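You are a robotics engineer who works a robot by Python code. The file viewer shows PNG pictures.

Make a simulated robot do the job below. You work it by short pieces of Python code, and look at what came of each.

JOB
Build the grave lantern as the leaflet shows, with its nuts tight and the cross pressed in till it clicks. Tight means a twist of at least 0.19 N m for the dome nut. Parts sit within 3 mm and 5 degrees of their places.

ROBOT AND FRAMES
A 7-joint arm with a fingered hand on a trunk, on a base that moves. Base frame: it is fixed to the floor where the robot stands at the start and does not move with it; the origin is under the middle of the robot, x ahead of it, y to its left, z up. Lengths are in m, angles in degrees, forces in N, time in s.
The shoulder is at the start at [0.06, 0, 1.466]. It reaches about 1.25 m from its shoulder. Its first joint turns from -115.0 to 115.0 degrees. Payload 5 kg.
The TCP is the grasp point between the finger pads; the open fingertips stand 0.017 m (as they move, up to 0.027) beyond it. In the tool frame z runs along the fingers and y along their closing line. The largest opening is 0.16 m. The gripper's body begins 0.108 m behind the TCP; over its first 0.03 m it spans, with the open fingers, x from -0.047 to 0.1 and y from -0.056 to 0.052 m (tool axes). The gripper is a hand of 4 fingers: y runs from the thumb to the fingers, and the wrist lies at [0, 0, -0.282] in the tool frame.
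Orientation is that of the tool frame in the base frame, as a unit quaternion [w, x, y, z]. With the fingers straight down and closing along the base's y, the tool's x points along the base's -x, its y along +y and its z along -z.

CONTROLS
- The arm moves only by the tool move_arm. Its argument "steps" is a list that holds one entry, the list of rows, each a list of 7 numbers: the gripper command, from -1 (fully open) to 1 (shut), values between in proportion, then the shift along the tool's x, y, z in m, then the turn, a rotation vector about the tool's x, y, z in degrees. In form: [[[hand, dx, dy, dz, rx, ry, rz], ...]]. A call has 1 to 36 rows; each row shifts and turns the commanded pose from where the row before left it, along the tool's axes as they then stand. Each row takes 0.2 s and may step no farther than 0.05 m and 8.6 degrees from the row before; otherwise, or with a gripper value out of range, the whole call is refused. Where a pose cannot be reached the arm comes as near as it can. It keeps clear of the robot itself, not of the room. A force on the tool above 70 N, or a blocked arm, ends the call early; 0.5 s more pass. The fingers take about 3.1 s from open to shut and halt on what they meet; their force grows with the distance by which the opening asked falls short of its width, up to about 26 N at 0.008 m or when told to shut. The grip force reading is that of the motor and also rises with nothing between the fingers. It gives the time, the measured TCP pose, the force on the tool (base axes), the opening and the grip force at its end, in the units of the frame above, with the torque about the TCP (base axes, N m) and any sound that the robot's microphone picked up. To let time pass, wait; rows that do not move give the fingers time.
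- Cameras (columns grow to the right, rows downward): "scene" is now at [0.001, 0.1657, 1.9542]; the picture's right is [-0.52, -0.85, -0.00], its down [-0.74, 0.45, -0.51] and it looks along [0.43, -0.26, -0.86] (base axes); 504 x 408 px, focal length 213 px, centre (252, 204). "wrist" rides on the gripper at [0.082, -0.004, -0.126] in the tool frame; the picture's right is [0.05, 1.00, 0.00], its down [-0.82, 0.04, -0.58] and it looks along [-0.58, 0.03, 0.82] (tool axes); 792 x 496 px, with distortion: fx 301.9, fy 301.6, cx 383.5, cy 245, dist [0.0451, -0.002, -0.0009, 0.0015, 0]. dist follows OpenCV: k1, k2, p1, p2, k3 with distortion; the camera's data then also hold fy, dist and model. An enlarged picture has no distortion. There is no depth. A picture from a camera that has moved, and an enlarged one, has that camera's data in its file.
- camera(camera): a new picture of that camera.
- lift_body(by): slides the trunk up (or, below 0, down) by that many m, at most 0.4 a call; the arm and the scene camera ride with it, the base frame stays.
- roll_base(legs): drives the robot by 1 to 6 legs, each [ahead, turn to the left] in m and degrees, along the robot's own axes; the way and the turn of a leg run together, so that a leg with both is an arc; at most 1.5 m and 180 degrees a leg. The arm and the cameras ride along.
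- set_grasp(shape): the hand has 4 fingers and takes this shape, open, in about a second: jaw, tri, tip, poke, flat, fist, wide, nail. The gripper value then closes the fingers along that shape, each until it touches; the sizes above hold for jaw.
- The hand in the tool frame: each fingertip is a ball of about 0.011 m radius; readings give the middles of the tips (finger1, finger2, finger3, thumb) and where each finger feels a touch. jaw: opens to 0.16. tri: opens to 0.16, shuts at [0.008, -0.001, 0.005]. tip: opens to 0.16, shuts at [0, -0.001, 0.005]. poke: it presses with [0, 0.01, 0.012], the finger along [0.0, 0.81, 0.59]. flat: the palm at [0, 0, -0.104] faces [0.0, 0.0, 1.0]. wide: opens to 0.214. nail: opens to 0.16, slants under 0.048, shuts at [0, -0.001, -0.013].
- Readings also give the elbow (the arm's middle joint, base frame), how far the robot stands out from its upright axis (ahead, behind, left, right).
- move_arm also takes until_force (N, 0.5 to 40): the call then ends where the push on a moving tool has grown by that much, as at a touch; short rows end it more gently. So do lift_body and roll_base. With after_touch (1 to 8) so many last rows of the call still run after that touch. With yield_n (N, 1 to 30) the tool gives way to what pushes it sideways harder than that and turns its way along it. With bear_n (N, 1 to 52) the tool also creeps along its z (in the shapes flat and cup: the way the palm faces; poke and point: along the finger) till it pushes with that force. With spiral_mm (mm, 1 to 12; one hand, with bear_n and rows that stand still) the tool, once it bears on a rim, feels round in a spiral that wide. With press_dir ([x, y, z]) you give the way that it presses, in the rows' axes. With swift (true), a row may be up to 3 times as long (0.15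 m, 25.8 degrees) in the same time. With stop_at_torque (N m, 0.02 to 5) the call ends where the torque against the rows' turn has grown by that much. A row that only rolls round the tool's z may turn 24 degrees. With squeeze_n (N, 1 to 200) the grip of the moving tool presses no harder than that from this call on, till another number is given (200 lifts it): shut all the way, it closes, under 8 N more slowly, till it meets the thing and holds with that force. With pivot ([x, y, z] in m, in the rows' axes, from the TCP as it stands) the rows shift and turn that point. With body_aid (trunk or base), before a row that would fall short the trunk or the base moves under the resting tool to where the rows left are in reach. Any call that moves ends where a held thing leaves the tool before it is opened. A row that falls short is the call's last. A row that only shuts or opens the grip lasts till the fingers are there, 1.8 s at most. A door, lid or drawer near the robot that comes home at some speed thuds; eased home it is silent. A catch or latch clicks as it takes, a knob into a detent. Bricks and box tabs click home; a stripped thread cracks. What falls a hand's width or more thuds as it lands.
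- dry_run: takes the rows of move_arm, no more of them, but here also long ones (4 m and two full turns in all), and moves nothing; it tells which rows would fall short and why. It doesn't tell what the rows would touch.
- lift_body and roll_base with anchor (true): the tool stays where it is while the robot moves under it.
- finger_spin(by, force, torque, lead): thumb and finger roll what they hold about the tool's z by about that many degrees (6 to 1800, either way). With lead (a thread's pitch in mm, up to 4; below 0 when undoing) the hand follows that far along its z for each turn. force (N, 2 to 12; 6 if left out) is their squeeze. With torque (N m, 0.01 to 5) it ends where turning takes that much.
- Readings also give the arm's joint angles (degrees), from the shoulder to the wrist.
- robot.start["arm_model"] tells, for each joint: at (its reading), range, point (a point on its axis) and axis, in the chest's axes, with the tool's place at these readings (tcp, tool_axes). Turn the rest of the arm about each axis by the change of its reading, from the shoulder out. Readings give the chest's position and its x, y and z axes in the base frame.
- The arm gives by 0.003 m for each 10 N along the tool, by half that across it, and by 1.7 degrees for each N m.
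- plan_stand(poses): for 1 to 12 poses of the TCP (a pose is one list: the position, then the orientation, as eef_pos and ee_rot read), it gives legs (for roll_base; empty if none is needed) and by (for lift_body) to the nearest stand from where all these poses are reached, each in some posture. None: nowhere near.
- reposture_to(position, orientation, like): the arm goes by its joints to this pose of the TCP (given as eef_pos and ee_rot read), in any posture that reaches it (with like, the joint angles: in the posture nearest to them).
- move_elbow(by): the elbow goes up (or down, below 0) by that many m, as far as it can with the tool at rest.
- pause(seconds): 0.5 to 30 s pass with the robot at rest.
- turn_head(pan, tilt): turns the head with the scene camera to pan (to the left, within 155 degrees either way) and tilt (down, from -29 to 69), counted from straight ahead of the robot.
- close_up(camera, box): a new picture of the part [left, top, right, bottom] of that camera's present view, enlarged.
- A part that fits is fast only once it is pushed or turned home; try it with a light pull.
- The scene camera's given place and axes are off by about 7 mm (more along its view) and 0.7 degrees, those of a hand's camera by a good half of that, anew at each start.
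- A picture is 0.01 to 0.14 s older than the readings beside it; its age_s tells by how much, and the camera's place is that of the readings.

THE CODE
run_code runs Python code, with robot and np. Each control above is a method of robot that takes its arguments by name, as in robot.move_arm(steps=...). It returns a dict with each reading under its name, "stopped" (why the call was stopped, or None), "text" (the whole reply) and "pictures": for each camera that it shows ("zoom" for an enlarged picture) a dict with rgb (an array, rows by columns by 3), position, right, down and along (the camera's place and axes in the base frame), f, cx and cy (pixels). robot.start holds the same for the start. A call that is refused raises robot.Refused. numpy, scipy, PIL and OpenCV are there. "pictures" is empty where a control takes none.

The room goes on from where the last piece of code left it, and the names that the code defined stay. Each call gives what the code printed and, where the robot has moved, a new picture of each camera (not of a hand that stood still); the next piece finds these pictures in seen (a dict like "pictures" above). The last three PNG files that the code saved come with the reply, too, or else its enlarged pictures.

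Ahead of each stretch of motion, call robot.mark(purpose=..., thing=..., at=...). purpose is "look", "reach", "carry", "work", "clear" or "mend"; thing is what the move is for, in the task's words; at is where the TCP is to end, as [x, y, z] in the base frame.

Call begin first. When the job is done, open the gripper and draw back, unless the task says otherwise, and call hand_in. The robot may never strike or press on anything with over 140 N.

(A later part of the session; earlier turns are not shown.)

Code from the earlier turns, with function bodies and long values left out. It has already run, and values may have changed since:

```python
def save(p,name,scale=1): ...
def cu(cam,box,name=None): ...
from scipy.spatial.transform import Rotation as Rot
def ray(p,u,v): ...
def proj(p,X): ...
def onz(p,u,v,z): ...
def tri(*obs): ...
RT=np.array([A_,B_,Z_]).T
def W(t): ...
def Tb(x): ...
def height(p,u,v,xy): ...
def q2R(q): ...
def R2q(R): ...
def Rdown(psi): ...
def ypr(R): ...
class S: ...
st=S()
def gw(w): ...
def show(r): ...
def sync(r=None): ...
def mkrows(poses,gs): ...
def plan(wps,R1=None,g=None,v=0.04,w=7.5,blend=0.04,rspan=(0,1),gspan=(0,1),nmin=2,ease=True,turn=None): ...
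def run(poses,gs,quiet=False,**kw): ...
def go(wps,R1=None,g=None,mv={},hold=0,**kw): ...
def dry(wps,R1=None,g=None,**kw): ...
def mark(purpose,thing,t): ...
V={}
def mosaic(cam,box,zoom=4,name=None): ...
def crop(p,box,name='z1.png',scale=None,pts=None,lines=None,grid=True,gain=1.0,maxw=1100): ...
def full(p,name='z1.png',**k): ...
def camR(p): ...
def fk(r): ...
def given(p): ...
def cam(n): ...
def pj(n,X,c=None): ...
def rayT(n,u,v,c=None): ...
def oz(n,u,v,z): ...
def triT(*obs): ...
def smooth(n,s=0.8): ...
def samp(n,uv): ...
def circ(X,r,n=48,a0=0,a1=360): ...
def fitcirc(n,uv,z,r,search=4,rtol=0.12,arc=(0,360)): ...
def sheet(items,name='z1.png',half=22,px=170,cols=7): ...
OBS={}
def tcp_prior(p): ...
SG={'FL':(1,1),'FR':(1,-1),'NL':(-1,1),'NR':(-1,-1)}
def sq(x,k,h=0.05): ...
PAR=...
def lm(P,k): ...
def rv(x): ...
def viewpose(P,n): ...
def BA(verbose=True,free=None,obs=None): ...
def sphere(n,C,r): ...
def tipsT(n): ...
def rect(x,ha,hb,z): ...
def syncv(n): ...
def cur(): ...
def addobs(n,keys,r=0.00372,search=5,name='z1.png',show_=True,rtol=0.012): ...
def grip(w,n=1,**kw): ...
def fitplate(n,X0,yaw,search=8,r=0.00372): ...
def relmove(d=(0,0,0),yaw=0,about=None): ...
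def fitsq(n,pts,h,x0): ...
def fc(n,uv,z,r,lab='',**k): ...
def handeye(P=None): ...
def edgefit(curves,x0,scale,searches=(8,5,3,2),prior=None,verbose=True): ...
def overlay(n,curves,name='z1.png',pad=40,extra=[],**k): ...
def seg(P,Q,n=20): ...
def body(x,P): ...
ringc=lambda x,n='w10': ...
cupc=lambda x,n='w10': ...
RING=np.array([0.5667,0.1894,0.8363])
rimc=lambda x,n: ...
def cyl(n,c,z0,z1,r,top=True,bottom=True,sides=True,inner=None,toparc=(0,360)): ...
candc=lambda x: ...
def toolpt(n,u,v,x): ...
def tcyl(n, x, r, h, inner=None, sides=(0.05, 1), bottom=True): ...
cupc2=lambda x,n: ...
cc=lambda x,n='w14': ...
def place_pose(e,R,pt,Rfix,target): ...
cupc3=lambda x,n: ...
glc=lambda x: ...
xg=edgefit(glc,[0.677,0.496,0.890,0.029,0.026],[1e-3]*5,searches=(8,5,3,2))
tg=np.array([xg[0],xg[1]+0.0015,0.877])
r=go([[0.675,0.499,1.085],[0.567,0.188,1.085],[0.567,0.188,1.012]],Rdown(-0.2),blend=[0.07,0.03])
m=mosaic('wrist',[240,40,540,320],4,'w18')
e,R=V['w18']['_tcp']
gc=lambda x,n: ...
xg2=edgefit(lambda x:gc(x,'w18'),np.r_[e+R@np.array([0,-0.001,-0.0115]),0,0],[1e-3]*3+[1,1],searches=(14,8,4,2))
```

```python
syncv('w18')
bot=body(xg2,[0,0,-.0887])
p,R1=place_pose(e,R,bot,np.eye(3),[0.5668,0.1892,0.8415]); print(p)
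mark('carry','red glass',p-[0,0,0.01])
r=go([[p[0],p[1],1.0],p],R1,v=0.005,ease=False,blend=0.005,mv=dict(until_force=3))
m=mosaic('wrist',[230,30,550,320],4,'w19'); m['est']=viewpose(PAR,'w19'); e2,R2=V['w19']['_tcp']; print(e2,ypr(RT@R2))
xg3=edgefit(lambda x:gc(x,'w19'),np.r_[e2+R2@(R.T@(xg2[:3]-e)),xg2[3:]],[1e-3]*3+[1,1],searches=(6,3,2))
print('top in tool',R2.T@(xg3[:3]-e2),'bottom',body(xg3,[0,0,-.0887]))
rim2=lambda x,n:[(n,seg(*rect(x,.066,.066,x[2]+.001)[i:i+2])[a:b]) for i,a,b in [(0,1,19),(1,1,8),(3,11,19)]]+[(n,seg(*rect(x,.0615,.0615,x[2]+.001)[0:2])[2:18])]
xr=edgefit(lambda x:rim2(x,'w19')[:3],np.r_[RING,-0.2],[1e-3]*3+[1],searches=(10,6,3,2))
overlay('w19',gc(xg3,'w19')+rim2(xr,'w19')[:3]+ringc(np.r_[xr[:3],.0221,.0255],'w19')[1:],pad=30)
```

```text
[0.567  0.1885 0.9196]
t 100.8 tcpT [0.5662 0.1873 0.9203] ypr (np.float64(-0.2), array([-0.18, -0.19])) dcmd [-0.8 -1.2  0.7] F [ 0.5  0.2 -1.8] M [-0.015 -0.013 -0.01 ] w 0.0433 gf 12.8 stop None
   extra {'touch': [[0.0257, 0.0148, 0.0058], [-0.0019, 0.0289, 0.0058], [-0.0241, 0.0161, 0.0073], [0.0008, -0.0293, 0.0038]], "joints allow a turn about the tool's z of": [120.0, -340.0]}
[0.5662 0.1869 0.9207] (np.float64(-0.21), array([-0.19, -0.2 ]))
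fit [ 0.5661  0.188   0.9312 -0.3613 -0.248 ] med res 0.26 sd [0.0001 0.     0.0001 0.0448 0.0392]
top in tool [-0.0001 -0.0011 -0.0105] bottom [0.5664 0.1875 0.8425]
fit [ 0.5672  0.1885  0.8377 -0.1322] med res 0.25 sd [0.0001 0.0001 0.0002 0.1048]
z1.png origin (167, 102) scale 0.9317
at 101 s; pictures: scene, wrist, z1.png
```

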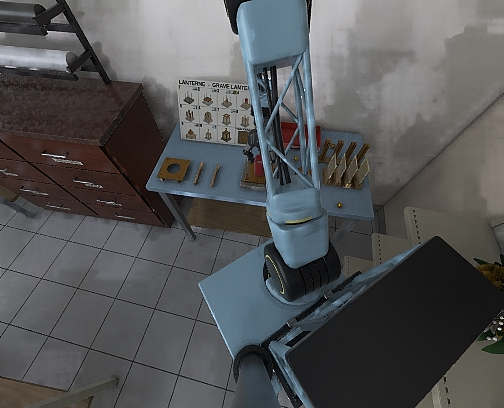

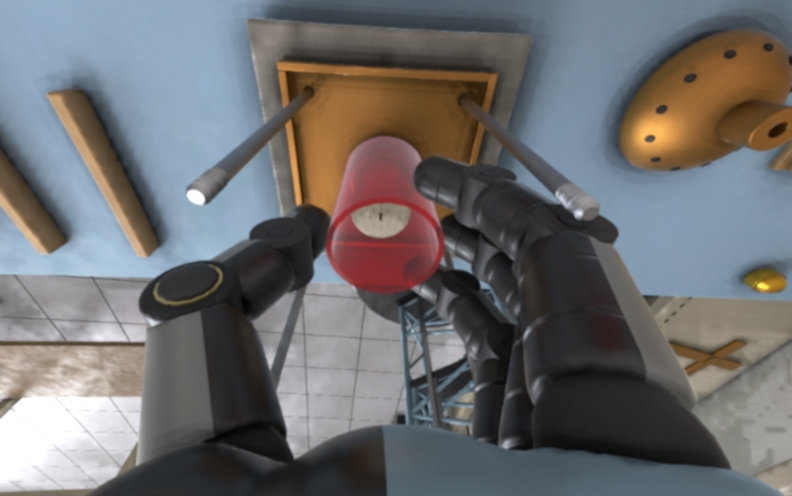

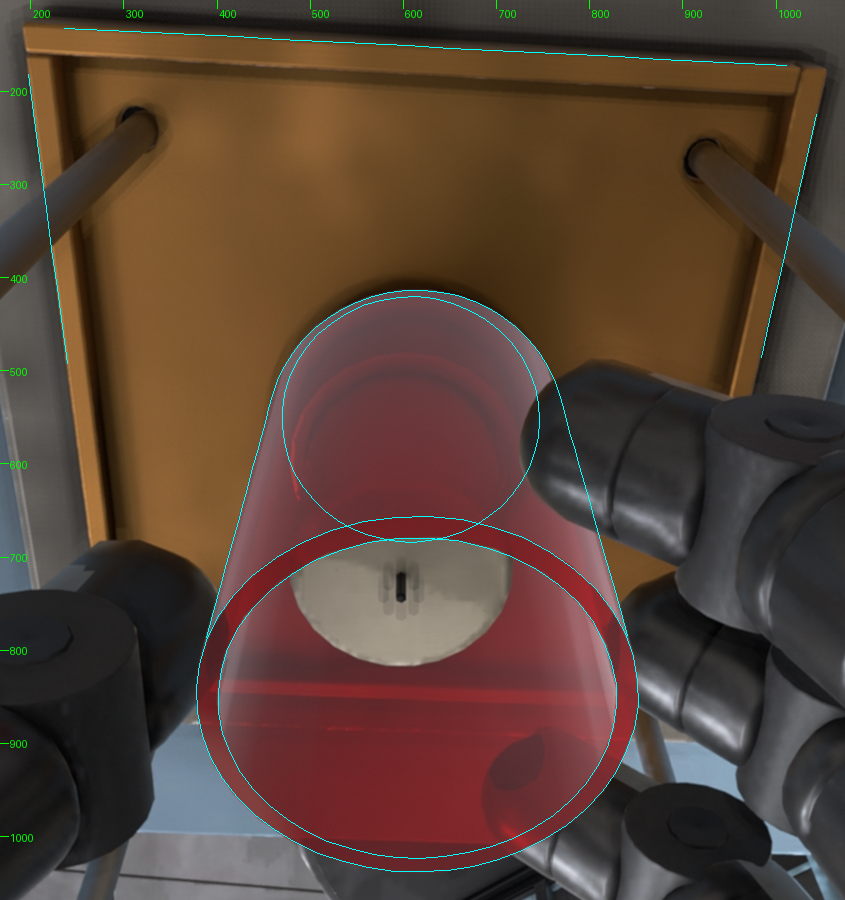

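```python
syncv('w19'); p=cur()+[0.0006,0.001,0]
r=go([p+[0,0,-0.001],p+[0,0,-0.014]],v=0.0015,ease=False,blend=0.0005,mv=dict(until_force=2.5))
m=mosaic('wrist',[230,30,550,320],4,'w20'); m['est']=viewpose(PAR,'w20'); e3,R3=V['w20']['_tcp']; print(e3,ypr(RT@R3))
xg4=edgefit(lambda x:gc(x,'w20'),np.r_[e3+R3@(R2.T@(xg3[:3]-e2)),xg3[3:]],[1e-3]*3+[1,1],searches=(6,3,2))
print('top in tool',R3.T@(xg4[:3]-e3),'bottom',body(xg4,[0,0,-.0887]))
xr=edgefit(lambda x:rim2(x,'w20')[:3],xr,[1e-3]*3+[1],searches=(10,6,3,2))
```

```text
t 103.2 tcpT [0.5656 0.1872 0.9132] ypr (np.float64(-0.2), array([-0.11, -0.04])) dcmd [-1.1 -0.6  6.5] F [ 0.2  0.7 -0.6] M [-0.005 -0.056  0.02 ] w 0.0436 gf 12.8 stop stopped in row 9: the force on the tool changed by as much as was asked; the commanded pose now lies on the row's line, as far along as the tool got
   extra {'touch': [[0.025, 0.0152, 0.0058], [-0.0021, 0.0281, 0.006], [-0.0247, 0.0162, 0.0065], [0.0013, -0.0293, 0.0052]], "joints allow a turn about the tool's z of": [120.0, -340.0], 'stopped in row 9': "the force on the tool changed by as much as was asked; the commanded pose now lies on the row's line, as far along as the tool got"}
[0.5658 0.188  0.9126] (np.float64(-0.21), array([-0.1 , -0.07]))
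fit [ 0.5656  0.1891  0.9231 -0.1507 -0.5863] med res 0.25 sd [0.     0.     0.0001 0.0486 0.04  ]
top in tool [-0.0002 -0.0011 -0.0105] bottom [0.5665 0.1889 0.8344]
fit [ 0.5669  0.1894  0.8381 -0.0388] med res 0.36 sd [0.0001 0.0001 0.0002 0.0624]
at 103 s; pictures: scene, wrist, 298_zoom.png, 299_zoom.png, 300_zoom.png
```

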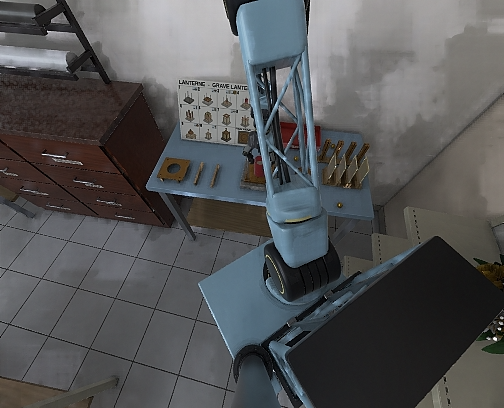

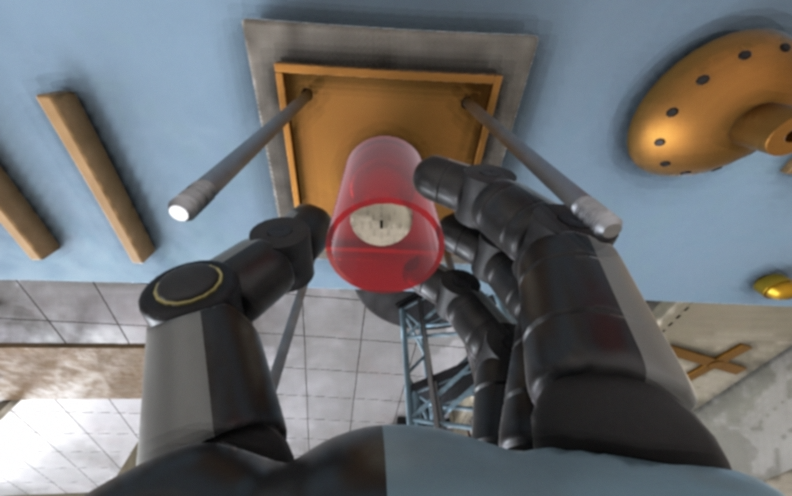

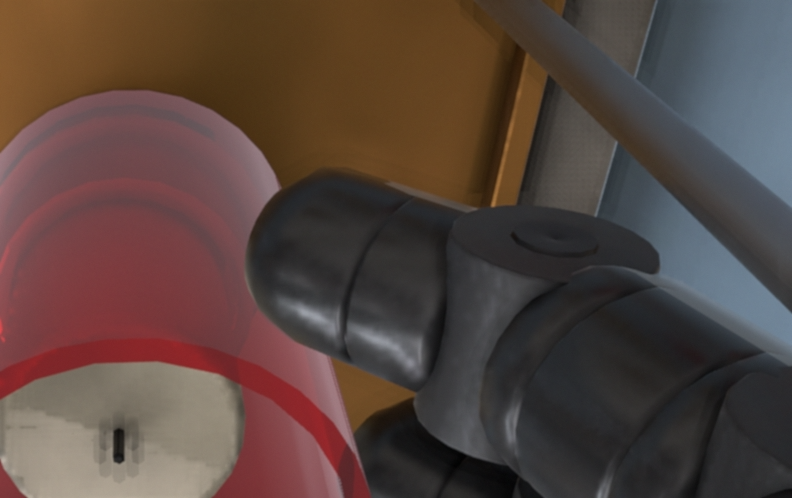

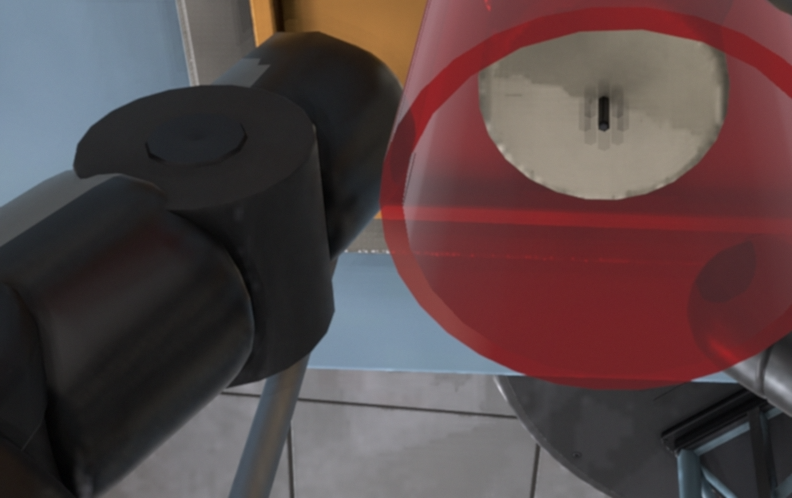

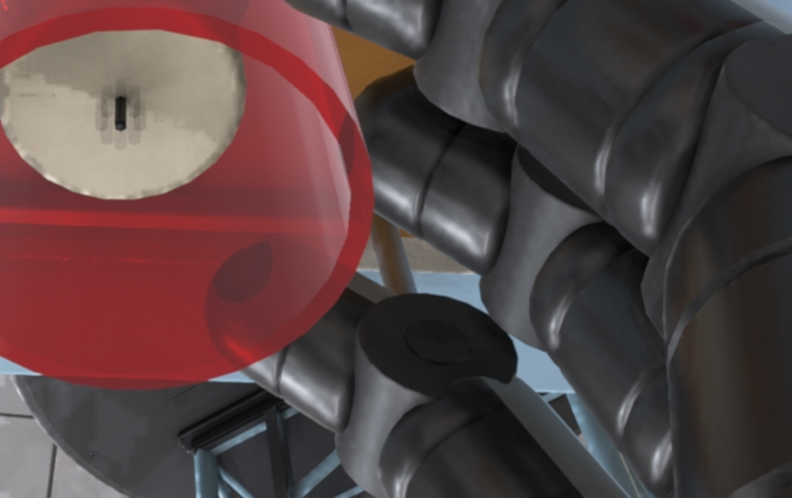

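```python
syncv('w20'); p=cur()
mark('clear','red glass',[p[0],p[1],1.03])
run([(st.p,st.R)]*2,[gw(0.078)]*2)
r=go([[p[0]+0.0005,p[1],1.03]],v=0.025)
mark('reach','post 1',[0.7295,-0.122,0.985])
r=robot.set_grasp(shape='tip'); st.last=r; st.g=-1.0; show(r); print(r['fingertips'])
r=go([[0.7295,-0.10,1.03],[0.7295,-0.122,0.985]],Rdown(90),g=gw(0.042),blend=0.04,gspan=(0,0.9))
print(r['fingertips'],r['joint angles'])
m=mosaic('wrist',[150,40,620,420],4,'w21'); m['est']=viewpose(PAR,'w21'); e,R=V['w21']['_tcp']; print(e,ypr(RT@R))
full(m,'z1.png',maxw=1300,pts=[pj('w21',PAR[k])[0] for k in ('p3','p4')])
```

```text
t 105.3 tcpT [0.5652 0.1879 0.9119] ypr (np.float64(-0.2), array([-0.11, -0.04])) dcmd [-0.6 -0.1 -0.7] F [ 0.1 -0.3 -0.6] M [-0.015 -0.013  0.   ] w 0.0787 gf 0.0 stop None
   extra {'mean force': [0.28, -0.32, -0.03], "joints allow a turn about the tool's z of": [120.0, -340.0]}
t 107.2 tcpT [0.5636 0.1867 1.0293] ypr (np.float64(-0.2), array([-0.11, -0.04])) dcmd [-2.7 -1.3 -0.7] F [-0.2  0.5 -0.7] M [ 0.005 -0.022 -0.03 ] w 0.0781 gf 0.0 stop None
   extra {"joints allow a turn about the tool's z of": [120.0, -340.0]}
t 108.1 tcpT [0.5636 0.1863 1.0292] ypr (np.float64(-0.2), array([-0.11, -0.04])) dcmd [-2.7 -1.8 -0.8] F [-0.5 -1.2  0.5] M [-0.009 -0.021  0.   ] w 0.1592 gf 0.1 stop None
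[[0.0293, 0.12, -0.0107], [0.0, 0.0895, 0.0073], [-0.0303, 0.1168, -0.0082], [-0.0002, -0.0888, 0.0055]]
t 111.7 tcpT [ 0.7312 -0.1208  0.9844] ypr (np.float64(90.35), array([-0.15, -0.06])) dcmd [ 1.7  1.2 -0.6] F [-0.6 -0.1  0.8] M [-0.013  0.015  0.   ] w 0.0404 gf 0.0 stop None
   extra {"joints allow a turn about the tool's z of": [230.0, -200.0]}
[[0.0293, 0.12, -0.0107], [0.0004, 0.0258, 0.005], [-0.0297, 0.1206, -0.0133], [-0.0003, -0.0313, 0.0028]] [49.8, 36.6, -5.2, 95.5, 4.2, 48.2, -16.7]
[ 0.7314 -0.1209  0.9851] (np.float64(90.38), array([-0.09,  0.01]))
z1.png origin (0, 0) scale 0.598
at 112 s; pictures: scene, wrist, z1.png
```

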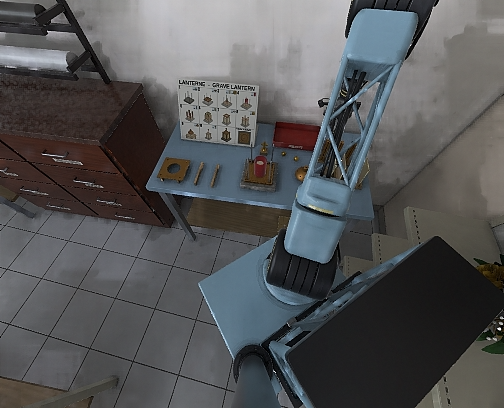

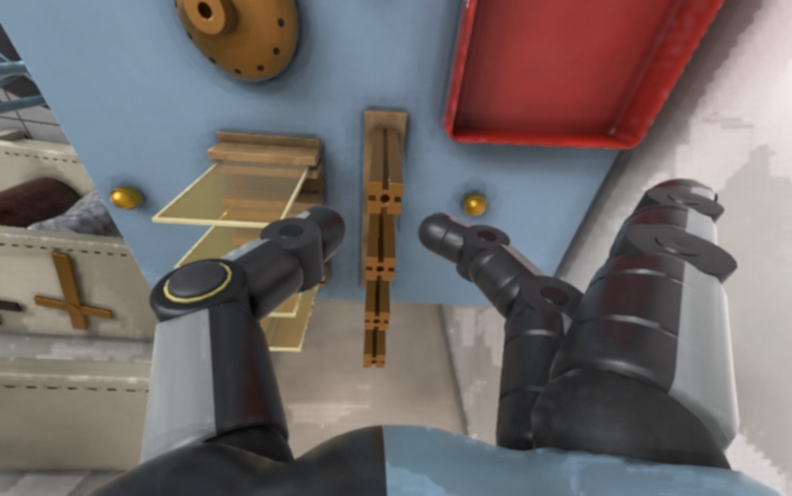

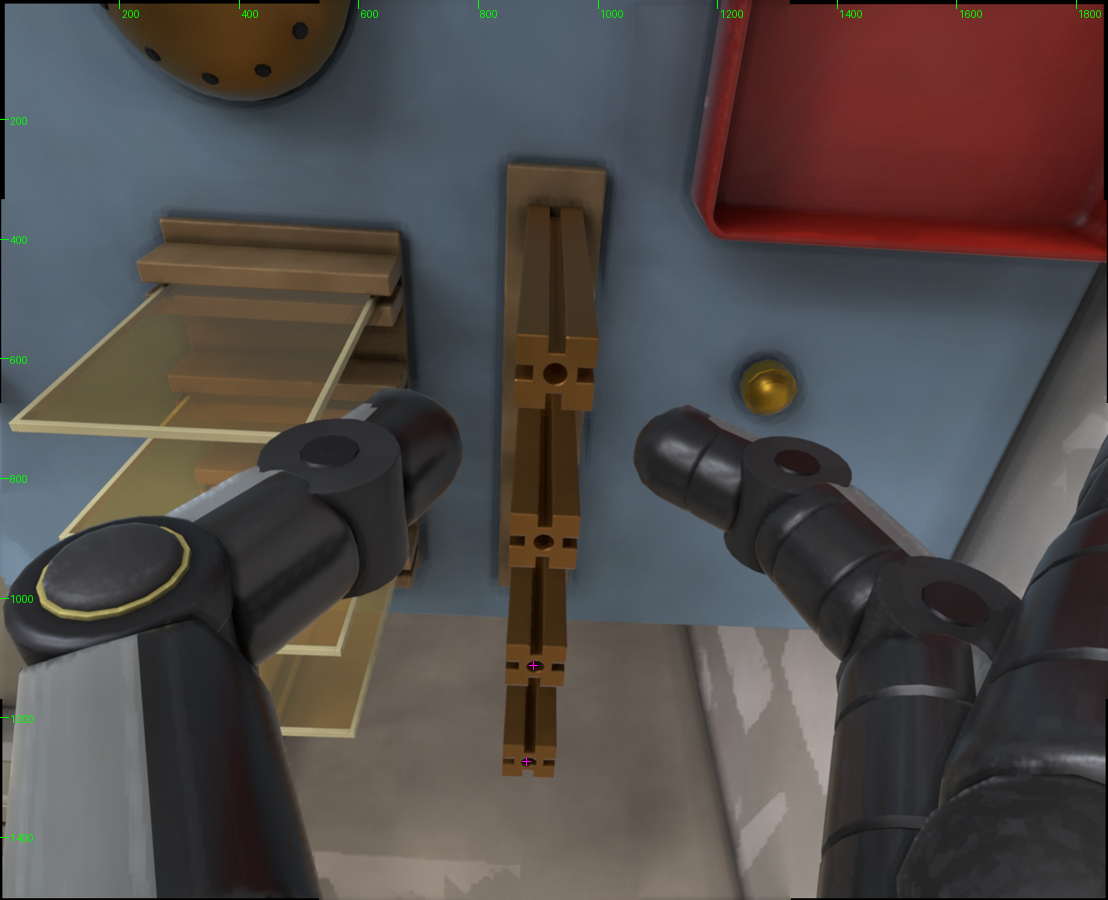

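```python
PAR['p1']=np.array([0.7302,-0.1217,0.9364]); PAR['p2']=np.array([0.7299,-0.1818,0.9364])
it=addobs('w21',['p1','p2','p3','p4'],r=0.0033,search=6,show_=False,rtol=0.1)+addobs('sC',['p1','p2'],r=0.0032,search=2,show_=False,rtol=0.1)+addobs('s3r',['p1'],r=0.0032,search=2,show_=False,rtol=0.1)
BA(verbose=False); print({k:PAR[k] for k in ('hw','r','p1','p2','p3','p4','v_w21')}); e,R=V['w21']['_tcp']; print(e)
def post_top(h,gw_,gd):
    P=[]
    for k in range(4):
        Rk=rv([0,0,90*k]); L=[([h,-h,0],[h,-gw_,0]),([h,gw_,0],[h,h,0]),([h,-gw_,0],[h-gd,-gw_,0]),([h,gw_,0],[h-gd,gw_,0]),([h-gd,-gw_,0],[h-gd,gw_,0])]
        P+=[seg(Rk@np.array(a),Rk@np.array(b),7)[1:-1] for a,b in L]
    return P
def body6(x,P): return np.array(x[:3])+np.asarray(P)@(rv([x[3],x[4],0])@rv([0,0,x[5]])).T
def postc(n,x,h=0.01,g=0.002,gd=0.004,L=0.13,face=90,zr=(0.03,1.0),bottom=True,top=True):
    Rk=rv([0,0,face]); out=[(n,body6(x,P)) for P in post_top(h,g,gd)] if top else []
    for y in (-h,-g,g,h): out.append((n,body6(x,seg([h,y,-L*zr[0]],[h,y,-L*zr[1]],25)@Rk.T)))
    if bottom:
        for a,b in ((-h,-g),(g,h)): out.append((n,body6(x,seg([h,a,-L],[h,b,-L],10)[1:-1]@Rk.T)))
    return out
pc=lambda y:postc('w21',np.r_[PAR['p1'],0,0,y[0]],y[1],y[2],y[3],y[4])
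y=edgefit(pc,[-0.3,0.01,0.002,0.004,0.13],[1,1e-3,1e-3,1e-3,1e-3],searches=(6,4,2))
overlay('w21',pc(y),pad=30); sheet(it,'z2.png',px=150)
m=mosaic('scene',[225,140,295,200],6,'s9'); m['est']=viewpose(PAR,'s9'); overlay('s9',cyl('s9',RING,0.8325,0.9215,0.0289),'z3.png',pad=90,scale=3)
```

```text
{'hw': array([ 6.3906, -1.906 ,  0.0698, -0.1474, -0.2274,  0.2993]), 'r': array([ 0.5674,  0.1887,  0.9805, -0.3638]), 'p1': array([ 0.7304, -0.1221,  0.9366]), 'p2': array([ 0.7301, -0.1821,  0.9364]), 'p3': array([ 0.7298, -0.2421,  0.9363]), 'p4': array([ 0.7295, -0.302 ,  0.9364]), 'v_w21': array([-0.1418,  0.1868, -0.0449, -0.0015,  0.0012, -0.0073])}
[ 0.7313 -0.1207  0.9851]
fit [-0.2072  0.011   0.0022  0.0049  0.1301] med res 0.24 sd [0.1073 0.     0.     0.     0.0003]
z1.png origin (829, 310) scale 2.2113
z3.png origin (126, 28) scale 3
at 112 s; pictures: z1.png, z2.png, z3.png
```

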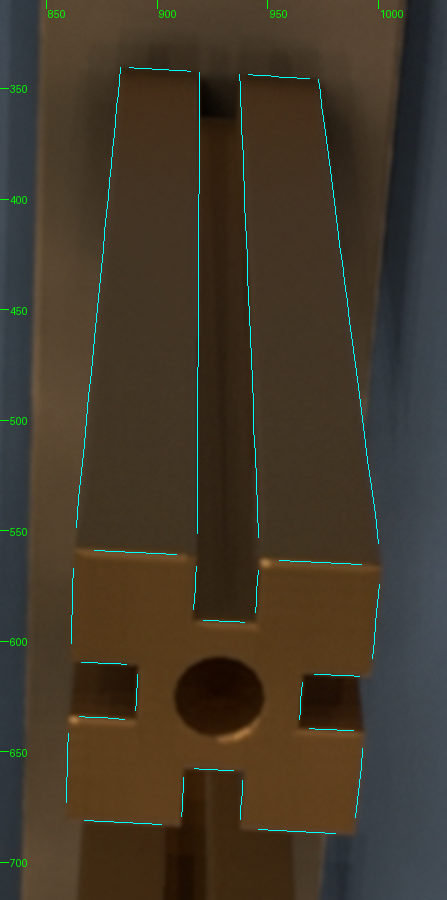

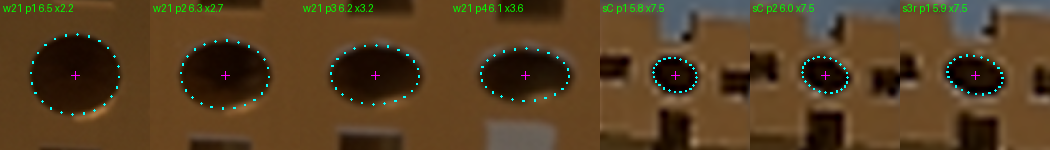

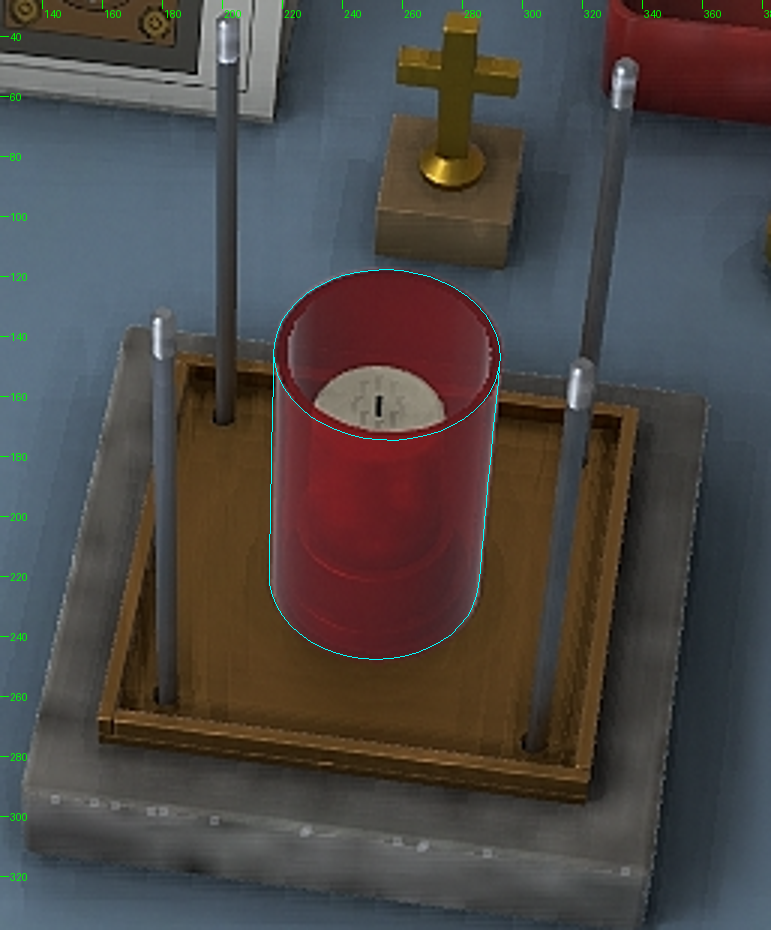

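```python
def shut(sq_,n=4,tries=4):
    r=run([(st.p,st.R)]*n,[1.0]*n,squeeze_n=sq_,quiet=True)
    while r['gripper_force']<0.8*min(sq_,24) and tries>0:
        r=run([(st.p,st.R)]*3,[1.0]*3,quiet=True); tries-=1
    show(r); print(r['fingertips']); return r
syncv('w21')
tg=np.array([PAR['p1'][0]+0.0012,PAR['p1'][1],0.928])
mark('reach','post 1',tg)
go([[tg[0],tg[1],0.96],tg],Rdown(89.7),v=0.02)
r=shut(20)
m=mosaic('wrist',[290,90,480,280],5,'w22'); m['est']=viewpose(PAR,'w22'); e,R=V['w22']['_tcp']; print(e,ypr(RT@R))
pcn=lambda x,n,**k:postc(n,x,0.011,0.0022,0.0049,0.13,**k)
xp=edgefit(lambda x:pcn(x,'w22'),np.r_[PAR['p1'],0,0,-0.3],[1e-3]*3+[1]*3,searches=(12,8,4,2))
print('in tool',R.T@(xp[:3]-e)); overlay('w22',pcn(xp,'w22'),pad=80)
```

```text
t 113.0 tcpT [ 0.7305 -0.1219  0.9277] ypr (np.float64(89.79), array([-0.1 ,  0.05])) dcmd [-1.1  0.2 -0.3] F [-1.1 -0.7  0.1] M [-0.021  0.009  0.   ] w 0.0422 gf 0.0 stop None
   extra {"joints allow a turn about the tool's z of": [230.0, -200.0]}
t 115.5 tcpT [ 0.7309 -0.1222  0.9273] ypr (np.float64(89.79), array([-0.06,  0.15])) dcmd [-0.7 -0.2 -0.7] F [-0.2 -1.3  0.5] M [ 0.    0.   -0.02] w 0.0179 gf 19.9 stop None
   extra {'mean force': [0.05, -0.06, 0.12], 'touch': [None, [0.0009, 0.012, 0.006], None, [0.0004, -0.0095, 0.0038]], "joints allow a turn about the tool's z of": [230.0, -200.0]}
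[[0.0312, 0.1026, 0.0019], [-0.0001, 0.0188, 0.0059], [-0.0303, 0.0989, 0.0036], [-0.0005, -0.0193, 0.0034]]
[ 0.731  -0.1227  0.9281] (np.float64(89.72), array([-0.04,  0.11]))
fit [ 0.7319 -0.1216  0.937  -0.1747  0.929  -0.4214] med res 0.29 sd [0.     0.0001 0.0002 0.0481 0.0229 0.126 ]
in tool [ 0.0011  0.0009 -0.0089]
z1.png origin (303, 185) scale 1.1827
at 116 s; pictures: scene, wrist, z1.png
```

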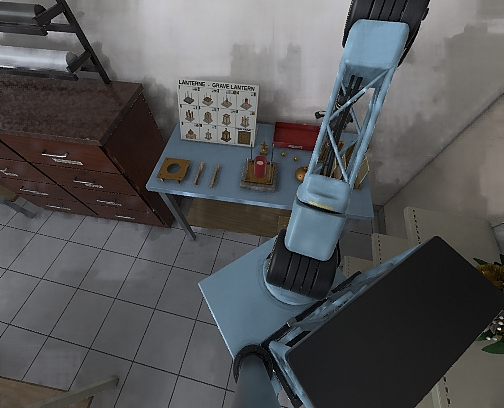

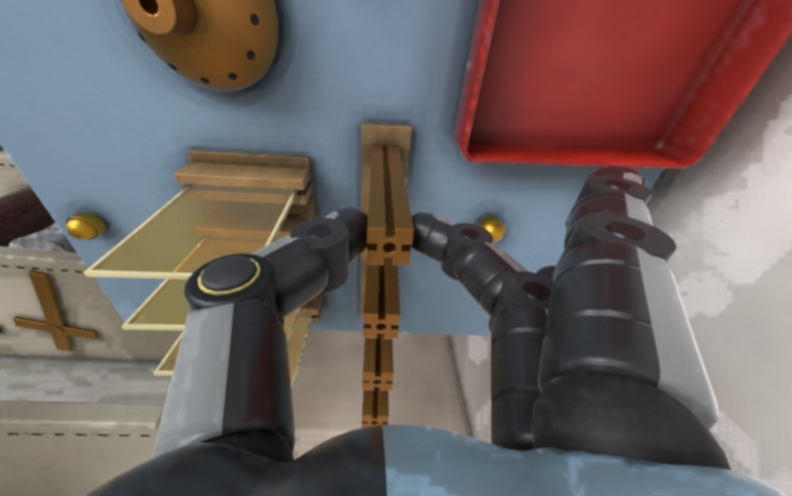

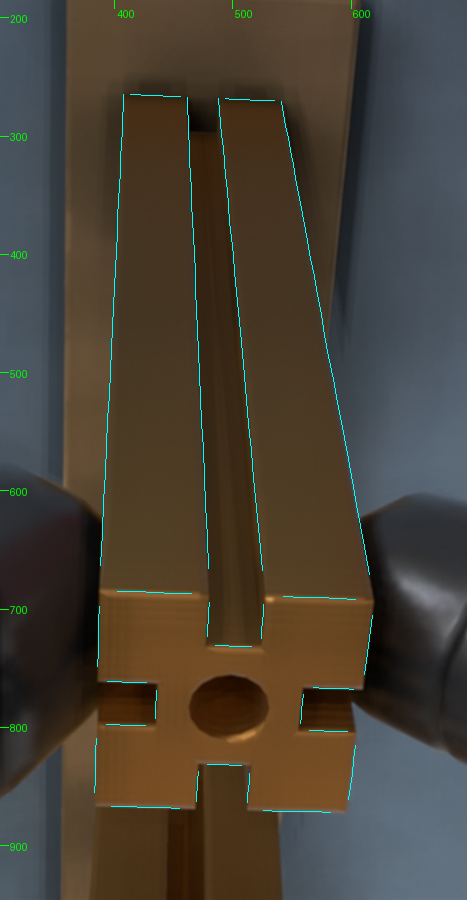

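```python
def rod(k): return lm(PAR,'r'+k)
def snap(n,box,z=4):
    m=mosaic('wrist',box,z,n); m['est']=viewpose(PAR,n); return m['_tcp']
def locate(n,keys,search=7):
    it=addobs(n,keys,search=search,show_=False); PAR.setdefault('v_'+n,np.zeros(6))
    BA(verbose=False,free=['v_'+n],obs={k:v for k,v in OBS.items() if k[0]==n})
    print('loc',PAR['v_'+n],[np.round(pj(n,lm(PAR,k))[0]-OBS[n,k],1).tolist() for k in keys if (n,k) in OBS]); return V[n]['_tcp'],it
def Rb(x): return rv([x[3],x[4],0])@rv([0,0,x[5]])
def carried(x,e,R,e2,R2):
    Rn=R2@R.T@Rb(x); yaw=np.degrees(np.arctan2(Rn[1,0],Rn[0,0])); t=np.degrees(Rot.from_matrix(Rn@rv([0,0,-yaw])).as_rotvec())
    return np.r_[e2+R2@R.T@(x[:3]-e),t[0],t[1],yaw]
YAW=-0.3
syncv('w22')
p,R1=place_pose(e,R,body6(xp,[0,0,-.13]),rv([0,0,YAW])@Rb(xp).T,rod('NR')+[0,0,0.016]); print(p)
mark('carry','post 1',p)
c=cur()
go([c+[0,0,0.03]],v=0.008,ease=False)
r=go([[c[0],c[1],1.125],[p[0],p[1],1.135],p],R1,blend=[0.07,0.02],rspan=(0.2,0.9),v=0.035)
e2,R2=snap('w23',[230,0,560,290])
(e2,R2),it=locate('w23',['rFR','rFL','rNL']); print(e2,ypr(RT@R2))
xp2=edgefit(lambda x:pcn(x,'w23'),carried(xp,e,R,e2,R2),[1e-3]*3+[1]*3,searches=(12,8,4,2))
print('in tool',R2.T@(xp2[:3]-e2),'bottom-rod',body6(xp2,[0,0,-.13])-rod('NR')); overlay('w23',pcn(xp2,'w23'),pad=200,pts=[pj('w23',rod(k))[0] for k in SG]); sheet(it,'z2.png',px=150)
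```

```text
[0.5164 0.138  1.1176]
t 116.7 tcpT [ 0.7303 -0.1227  0.957 ] ypr (np.float64(89.79), array([-0.06,  0.15])) dcmd [-0.7 -0.1 -1.1] F [-0.   0.5 -0.8] M [-0.008 -0.006  0.02 ] w 0.0178 gf 20.4 stop None
   extra {'touch': [None, [-0.0006, 0.0122, 0.0067], None, [0.0002, -0.0098, 0.0036]], "joints allow a turn about the tool's z of": [230.0, -200.0]}
t 120.5 tcpT [0.5167 0.1396 1.117 ] ypr (np.float64(89.69), array([0.77, 0.02])) dcmd [ 0.4  1.6 -0.6] F [ 0.3  0.3 -1.2] M [ 0.022  0.005 -0.02 ] w 0.0179 gf 19.7 stop None
   extra {'touch': [None, [0.0003, 0.0114, 0.0057], None, [-0.0003, -0.0094, 0.004]], "joints allow a turn about the tool's z of": [160.0, -190.0]}
loc [ 0.4419 -0.1955 -0.6214 -0.0077  0.0012 -0.0455] [[-0.2, 0.0], [-0.1, -0.0], [0.3, -0.0]]
[0.5176 0.1383 1.1164] (np.float64(89.6), array([0.81, 0.06]))
fit [ 0.5186  0.1394  1.125  -0.4182  1.0179 -0.6321] med res 0.25 sd [0.     0.0002 0.0002 0.0501 0.0267 0.1445]
in tool [ 0.0011  0.0012 -0.0086] bottom-rod [-0.0008 -0.0006  0.0146]
z1.png origin (344, 357) scale 1.148
at 121 s; pictures: scene, wrist, z1.png, z2.png
```

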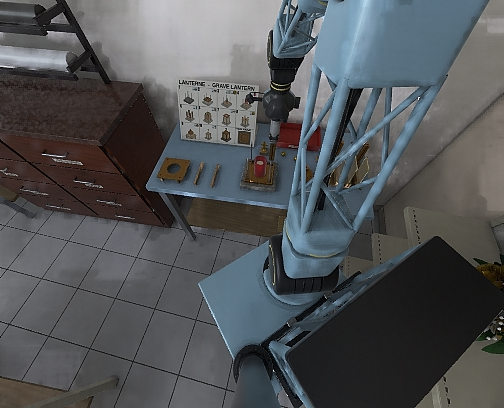

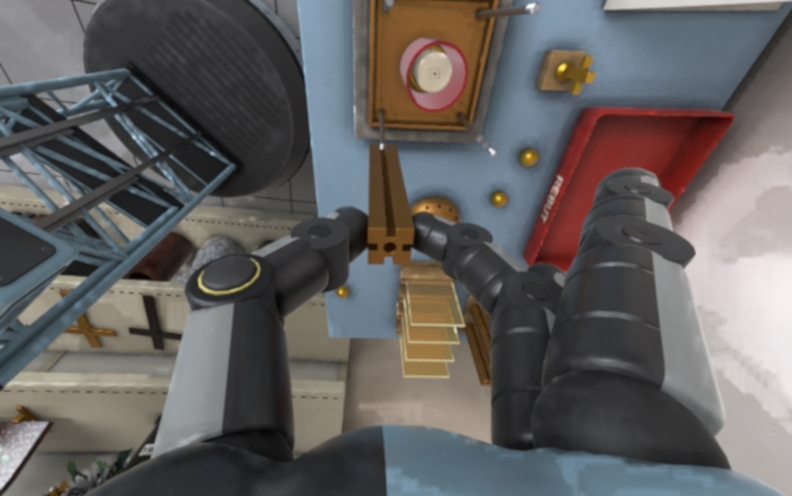

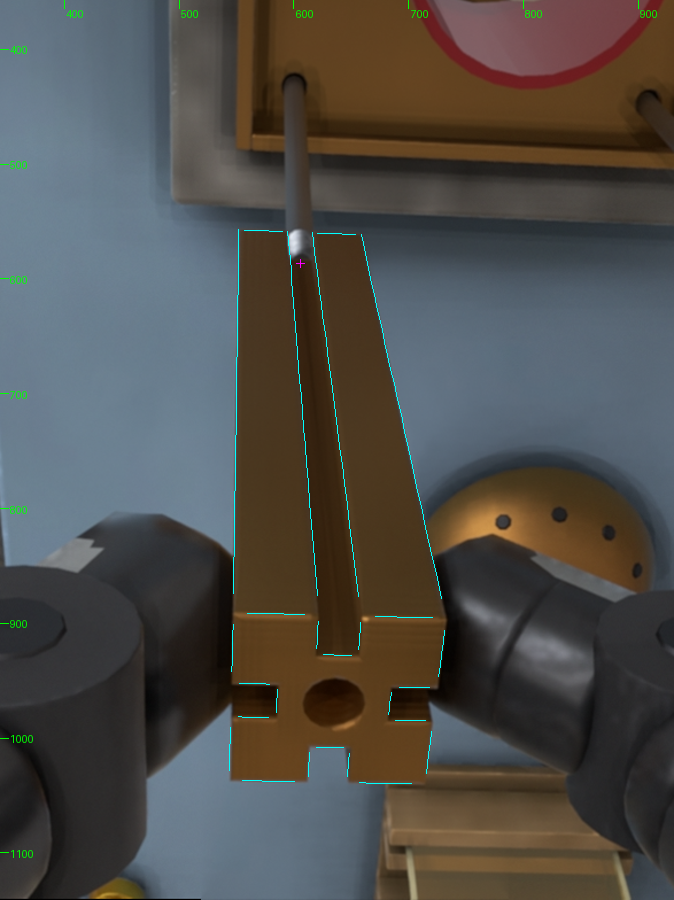

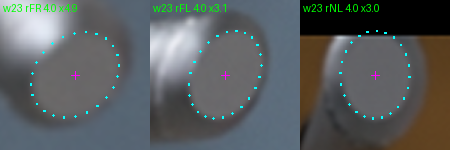

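```python
def thread_post(n,x,k):
    syncv(n); c=cur(); bot=body6(x,[0,0,-.13]); T=rod(k); h=bot[2]-T[2]
    p1=c+np.r_[T[:2]-bot[:2],0]; p2=c+np.r_[T[:2]-x[:2],0]
    r=go([p1+[0,0,-min(0.004,h/3)],p1+[0,0,-h-0.006]],v=0.0025,ease=False,blend=0.002,mv=dict(until_force=2.5))
    if r['stopped']: return r
    zend=c[2]-(bot[2]-0.8325)
    r=go([np.r_[p2[:2],c[2]-h-0.03],np.r_[p2[:2],zend+0.010]],v=0.005,ease=False,blend=0.005,mv=dict(until_force=4))
    if r['stopped']: return r
    r=go([np.r_[p2[:2],zend-0.004]],v=0.0015,ease=False,mv=dict(until_force=3)); print('expected end',zend)
    return r
mark('carry','post 1',np.r_[rod('NR')[:2],0.954])
r=thread_post('w23',xp2,'NR')
e3,R3=snap('w24',[290,90,480,280],5); print(e3,ypr(RT@R3))
xp3=edgefit(lambda x:pcn(x,'w24',bottom=False,zr=(0.03,0.9)),np.r_[(e3+R3@R2.T@(xp2[:3]-e2)),0,0,-0.5],[1e-3]*3+[1]*3,searches=(12,8,4,2))
overlay('w24',pcn(xp3,'w24'),pad=120)
```

```text
t 122.7 tcpT [0.5177 0.1399 1.0966] ypr (np.float64(89.69), array([0.82, 0.13])) dcmd [-0.6  1.   0.8] F [ 0.3  0.3 -1. ] M [0.008 0.006 0.02 ] w 0.0176 gf 20.2 stop None
   extra {'touch': [None, [0.0001, 0.012, 0.0054], None, [-0.0003, -0.0103, 0.0037]], "joints allow a turn about the tool's z of": [160.0, -190.0]}
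t 128.5 tcpT [0.515  0.1394 0.9633] ypr (np.float64(89.58), array([0.66, 0.07])) dcmd [-1.1  1.5 -0.5] F [-0.5 -0.5 -1.3] M [ 0.029  0.012 -0.01 ] w 0.0182 gf 19.8 stop None
   extra {'touch': [None, [-0.0002, 0.0121, 0.0047], None, [0.0001, -0.0089, 0.0042]], "joints allow a turn about the tool's z of": [220.0, -250.0]}
t 130.9 tcpT [0.5163 0.1397 0.9548] ypr (np.float64(89.58), array([0.82, 0.12])) dcmd [0.2 1.8 5. ] F [-0.2  0.5  0. ] M [ 0.023  0.019 -0.02 ] w 0.0185 gf 20.2 stop stopped in row 9: the force on the tool changed by as much as was asked; the commanded pose now lies on the row's line, as far along as the tool got
   extra {'touch': [None, [-0.0002, 0.0123, 0.0054], None, [-0.0001, -0.0104, 0.0035]], "joints allow a turn about the tool's z of": [220.0, -250.0], 'stopped in row 9': "the force on the tool changed by as much as was asked; the commanded pose now lies on the row's line, as far along as the tool got"}
expected end 0.9538253366693423
[0.5162 0.1389 0.954 ] (np.float64(89.56), array([0.81, 0.12]))
fit [ 0.5169  0.1397  0.9626 -0.4066  0.3122 -0.3942] med res 0.35 sd [0.     0.0001 0.0002 0.152  0.0296 0.1369]
z1.png origin (263, 149) scale 1.1292
at 131 s; pictures: scene, wrist, z1.png
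```

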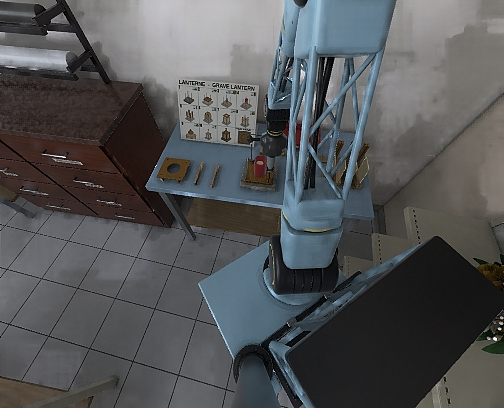

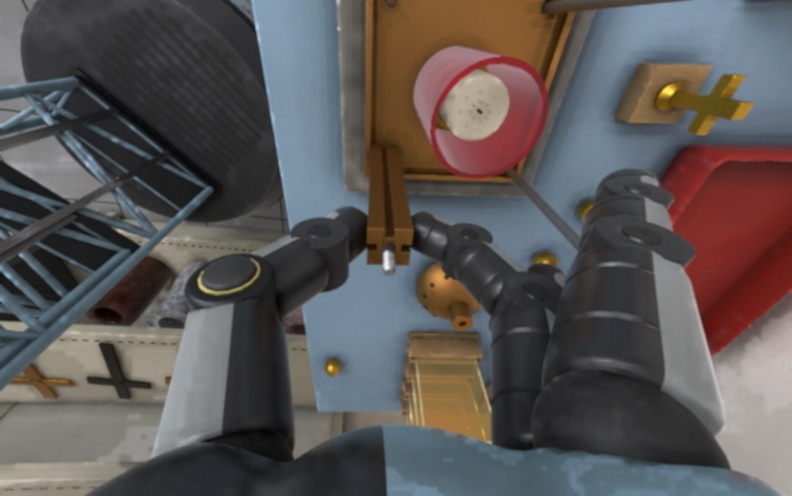

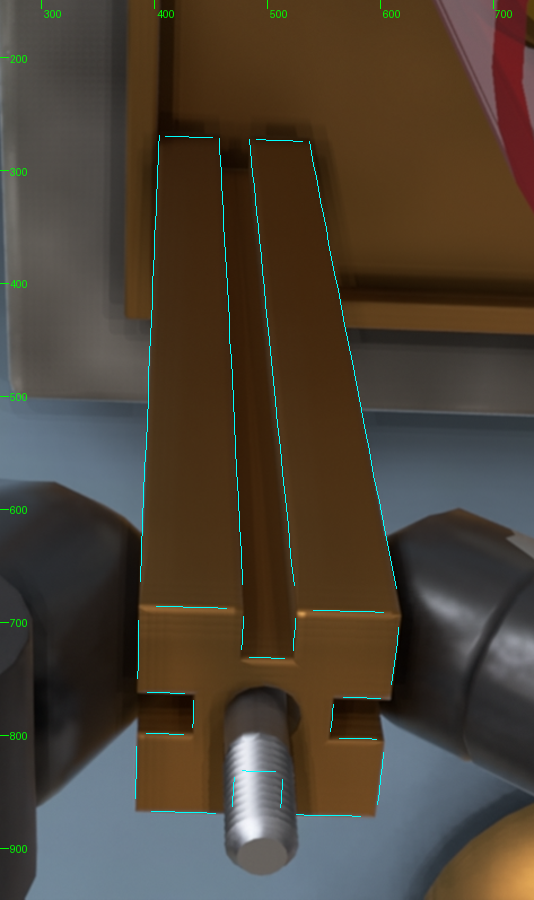

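```python
def show(r):
    p=np.array(r['eef_pos']); R=q2R(r['ee_rot']); y=ypr(R)
    print('t',r['time_s'],Tb(p),'yaw',y[0],y[1],'d',np.round(Tb(p-st.p)*1000,1),'F',np.round(Tb(r['contact_force']),1),'M',np.round(Tb(r['moment']),2),'w',r['width'],'gf',r['gripper_force'],'STOP '+r['stopped'][:70] if r['stopped'] else '')
    known={'stopped','text','time_s','eef_pos','ee_rot','contact_force','moment','width','gripper_force','shape','fingertips','joint angles','elbow','trunk travel left (down, up)','robot x, y, heading','stands out','chest position','chest axes','head pan, tilt','pictures',"joints allow a turn about the tool's z of",'touch','mean force'}
    ex={k:v for k,v in r.items() if k not in known and not k.startswith('stopped in')}
    if ex: print('   extra',ex)
nv=[30]
def nn():
    nv[0]+=1; return 'w%d'%nv[0]
def fetch_post(i,lastview,k):
    P=PAR['p%d'%i]; syncv(lastview); c=cur()
    mark('clear','post %d'%(i-1),c+[0,0,0.06])
    run([(st.p,st.R)]*2,[gw(0.042)]*2,quiet=True)
    mark('reach','post %d'%i,[P[0]+0.001,P[1],0.928])
    go([[c[0],c[1],1.035],[P[0]+0.001,P[1]+0.01,1.035],[P[0]+0.001,P[1],0.968]],Rdown(89.7),blend=[0.025,0.05],rspan=(0.2,0.8))
    n=nn(); e,R=snap(n,[300,90,470,270])
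    x=edgefit(lambda x:pcn(np.r_[x[:2],P[2],0,0,x[2]],n),[P[0],P[1],-0.3],[1e-3,1e-3,1],searches=(16,10,4,2))
    if np.abs(x[:2]-P[:2]).max()>0.003: overlay(n,pcn(np.r_[x[:2],P[2],0,0,x[2]],n)); raise Exception('post off')
    syncv(n); go([[x[0]+0.0012,x[1],0.955],[x[0]+0.0012,x[1],0.928]],v=0.015)
    r=shut(20); print(r.get('touch'))
    n=nn(); e,R=snap(n,[290,90,480,280],5)
    xp=edgefit(lambda x:pcn(x,n),np.r_[e+R@[0.0005,0.001,-0.0087],0,0.7,-0.3],[1e-3]*3+[1]*3,searches=(14,8,4,2)); print('in tool',R.T@(xp[:3]-e))
    if r['gripper_force']<12 or abs(r['width']-0.018)>0.004: raise Exception('grip')
    syncv(n); xq=xp.copy(); xq[4]+=1.0
    p,R1=place_pose(e,R,body6(xq,[0,0,-.13]),rv([0,0,YAW])@Rb(xq).T,rod(k)+[0,0,0.014])
    mark('carry','post %d'%i,p); c=cur()
    go([c+[0,0,0.025]],v=0.009,ease=False)
    go([[c[0],c[1],1.125],[p[0],p[1],1.135],p],R1,blend=[0.07,0.02],rspan=(0.2,0.9),v=0.035)
    return xq,e,R
def look_post(xq,e,R,k,keys,box):
    n=nn(); snap(n,box); (e2,R2),it=locate(n,keys); print(e2,ypr(RT@R2))
    x2=edgefit(lambda x:pcn(x,n),carried(xq,e,R,e2,R2),[1e-3]*3+[1]*3,searches=(14,8,4,2))
    print('in tool',R2.T@(x2[:3]-e2),'bottom-rod',body6(x2,[0,0,-.13])-rod(k)); overlay(n,pcn(x2,n),pad=120,pts=[pj(n,rod(k))[0] for k in SG],scale=1); sheet(it,'z2.png',px=130)
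    return n,x2
xq,e,R=fetch_post(2,'w24','NL')
n,x2=look_post(xq,e,R,'NL',['rFR','rFL'],[290,70,560,290])
```

```text
t 136.5 [ 0.7314 -0.1822  0.9664] yaw 89.69 [0.41 0.06] d [ 0.3 -0.1 -1.6] F [-0.9 -0.1  0.3] M [-0.01 -0.02  0.01] w 0.0437 gf 0.1 
fit [ 0.7297 -0.182  -0.4676] med res 0.25 sd [0.     0.     0.1247]
t 138.4 [ 0.73   -0.1822  0.9282] yaw 89.69 [0.41 0.06] d [-0.9 -0.3  0.2] F [-0.5  0.1  0.3] M [-0.03  0.02  0.01] w 0.0437 gf 0.1 
t 141.0 [ 0.7303 -0.1823  0.9284] yaw 89.69 [0.41 0.06] d [-0.6 -0.4  0.4] F [ 0.5 -0.1  0.5] M [ 0.02 -0.04  0.01] w 0.0188 gf 20.4 
[[0.03, 0.1012, 0.0027], [0.0002, 0.0189, 0.0058], [-0.0301, 0.1005, 0.0013], [-0.0004, -0.0201, 0.0025]]
[None, [0.0007, 0.0118, 0.005], None, [0.0007, -0.0094, 0.0042]]
fit [ 0.7313 -0.1819  0.9377 -0.1378  1.0174 -0.0586] med res 0.30 sd [0.     0.0001 0.0002 0.0468 0.0239 0.1279]
in tool [ 0.      0.0004 -0.0079]
t 142.0 [ 0.7305 -0.1813  0.9544] yaw 89.69 [0.51 0.01] d [-0.4  0.6 -0.4] F [ 1.2 -0.2 -0.6] M [-0.02  0.01 -0.01] w 0.0187 gf 20.2 
t 146.4 [0.5173 0.2399 1.1153] yaw 89.48 [2.05 0.05] d [-0.3  0.8 -1.3] F [-0.6  0.8 -1.7] M [-0.02 -0.01 -0.01] w 0.0184 gf 19.9 
loc [ 1.3952 -0.3532 -1.8783  0.0229 -0.0038  0.0284] [[0.4, -1.2], [-0.2, 0.7]]
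[0.5188 0.2389 1.1136] (np.float64(89.51), array([2.08, 0.12]))
fit [ 0.5191  0.239   1.1214  0.0831 -0.0738 -0.2934] med res 0.27 sd [0.     0.0002 0.0002 0.0578 0.0275 0.1547]
in tool [ 0.0002  0.0006 -0.0077] bottom-rod [0.0016 0.0002 0.0109]
z1.png origin (184, 170) scale 1
at 146 s; pictures: scene, wrist, z1.png, z2.png
```

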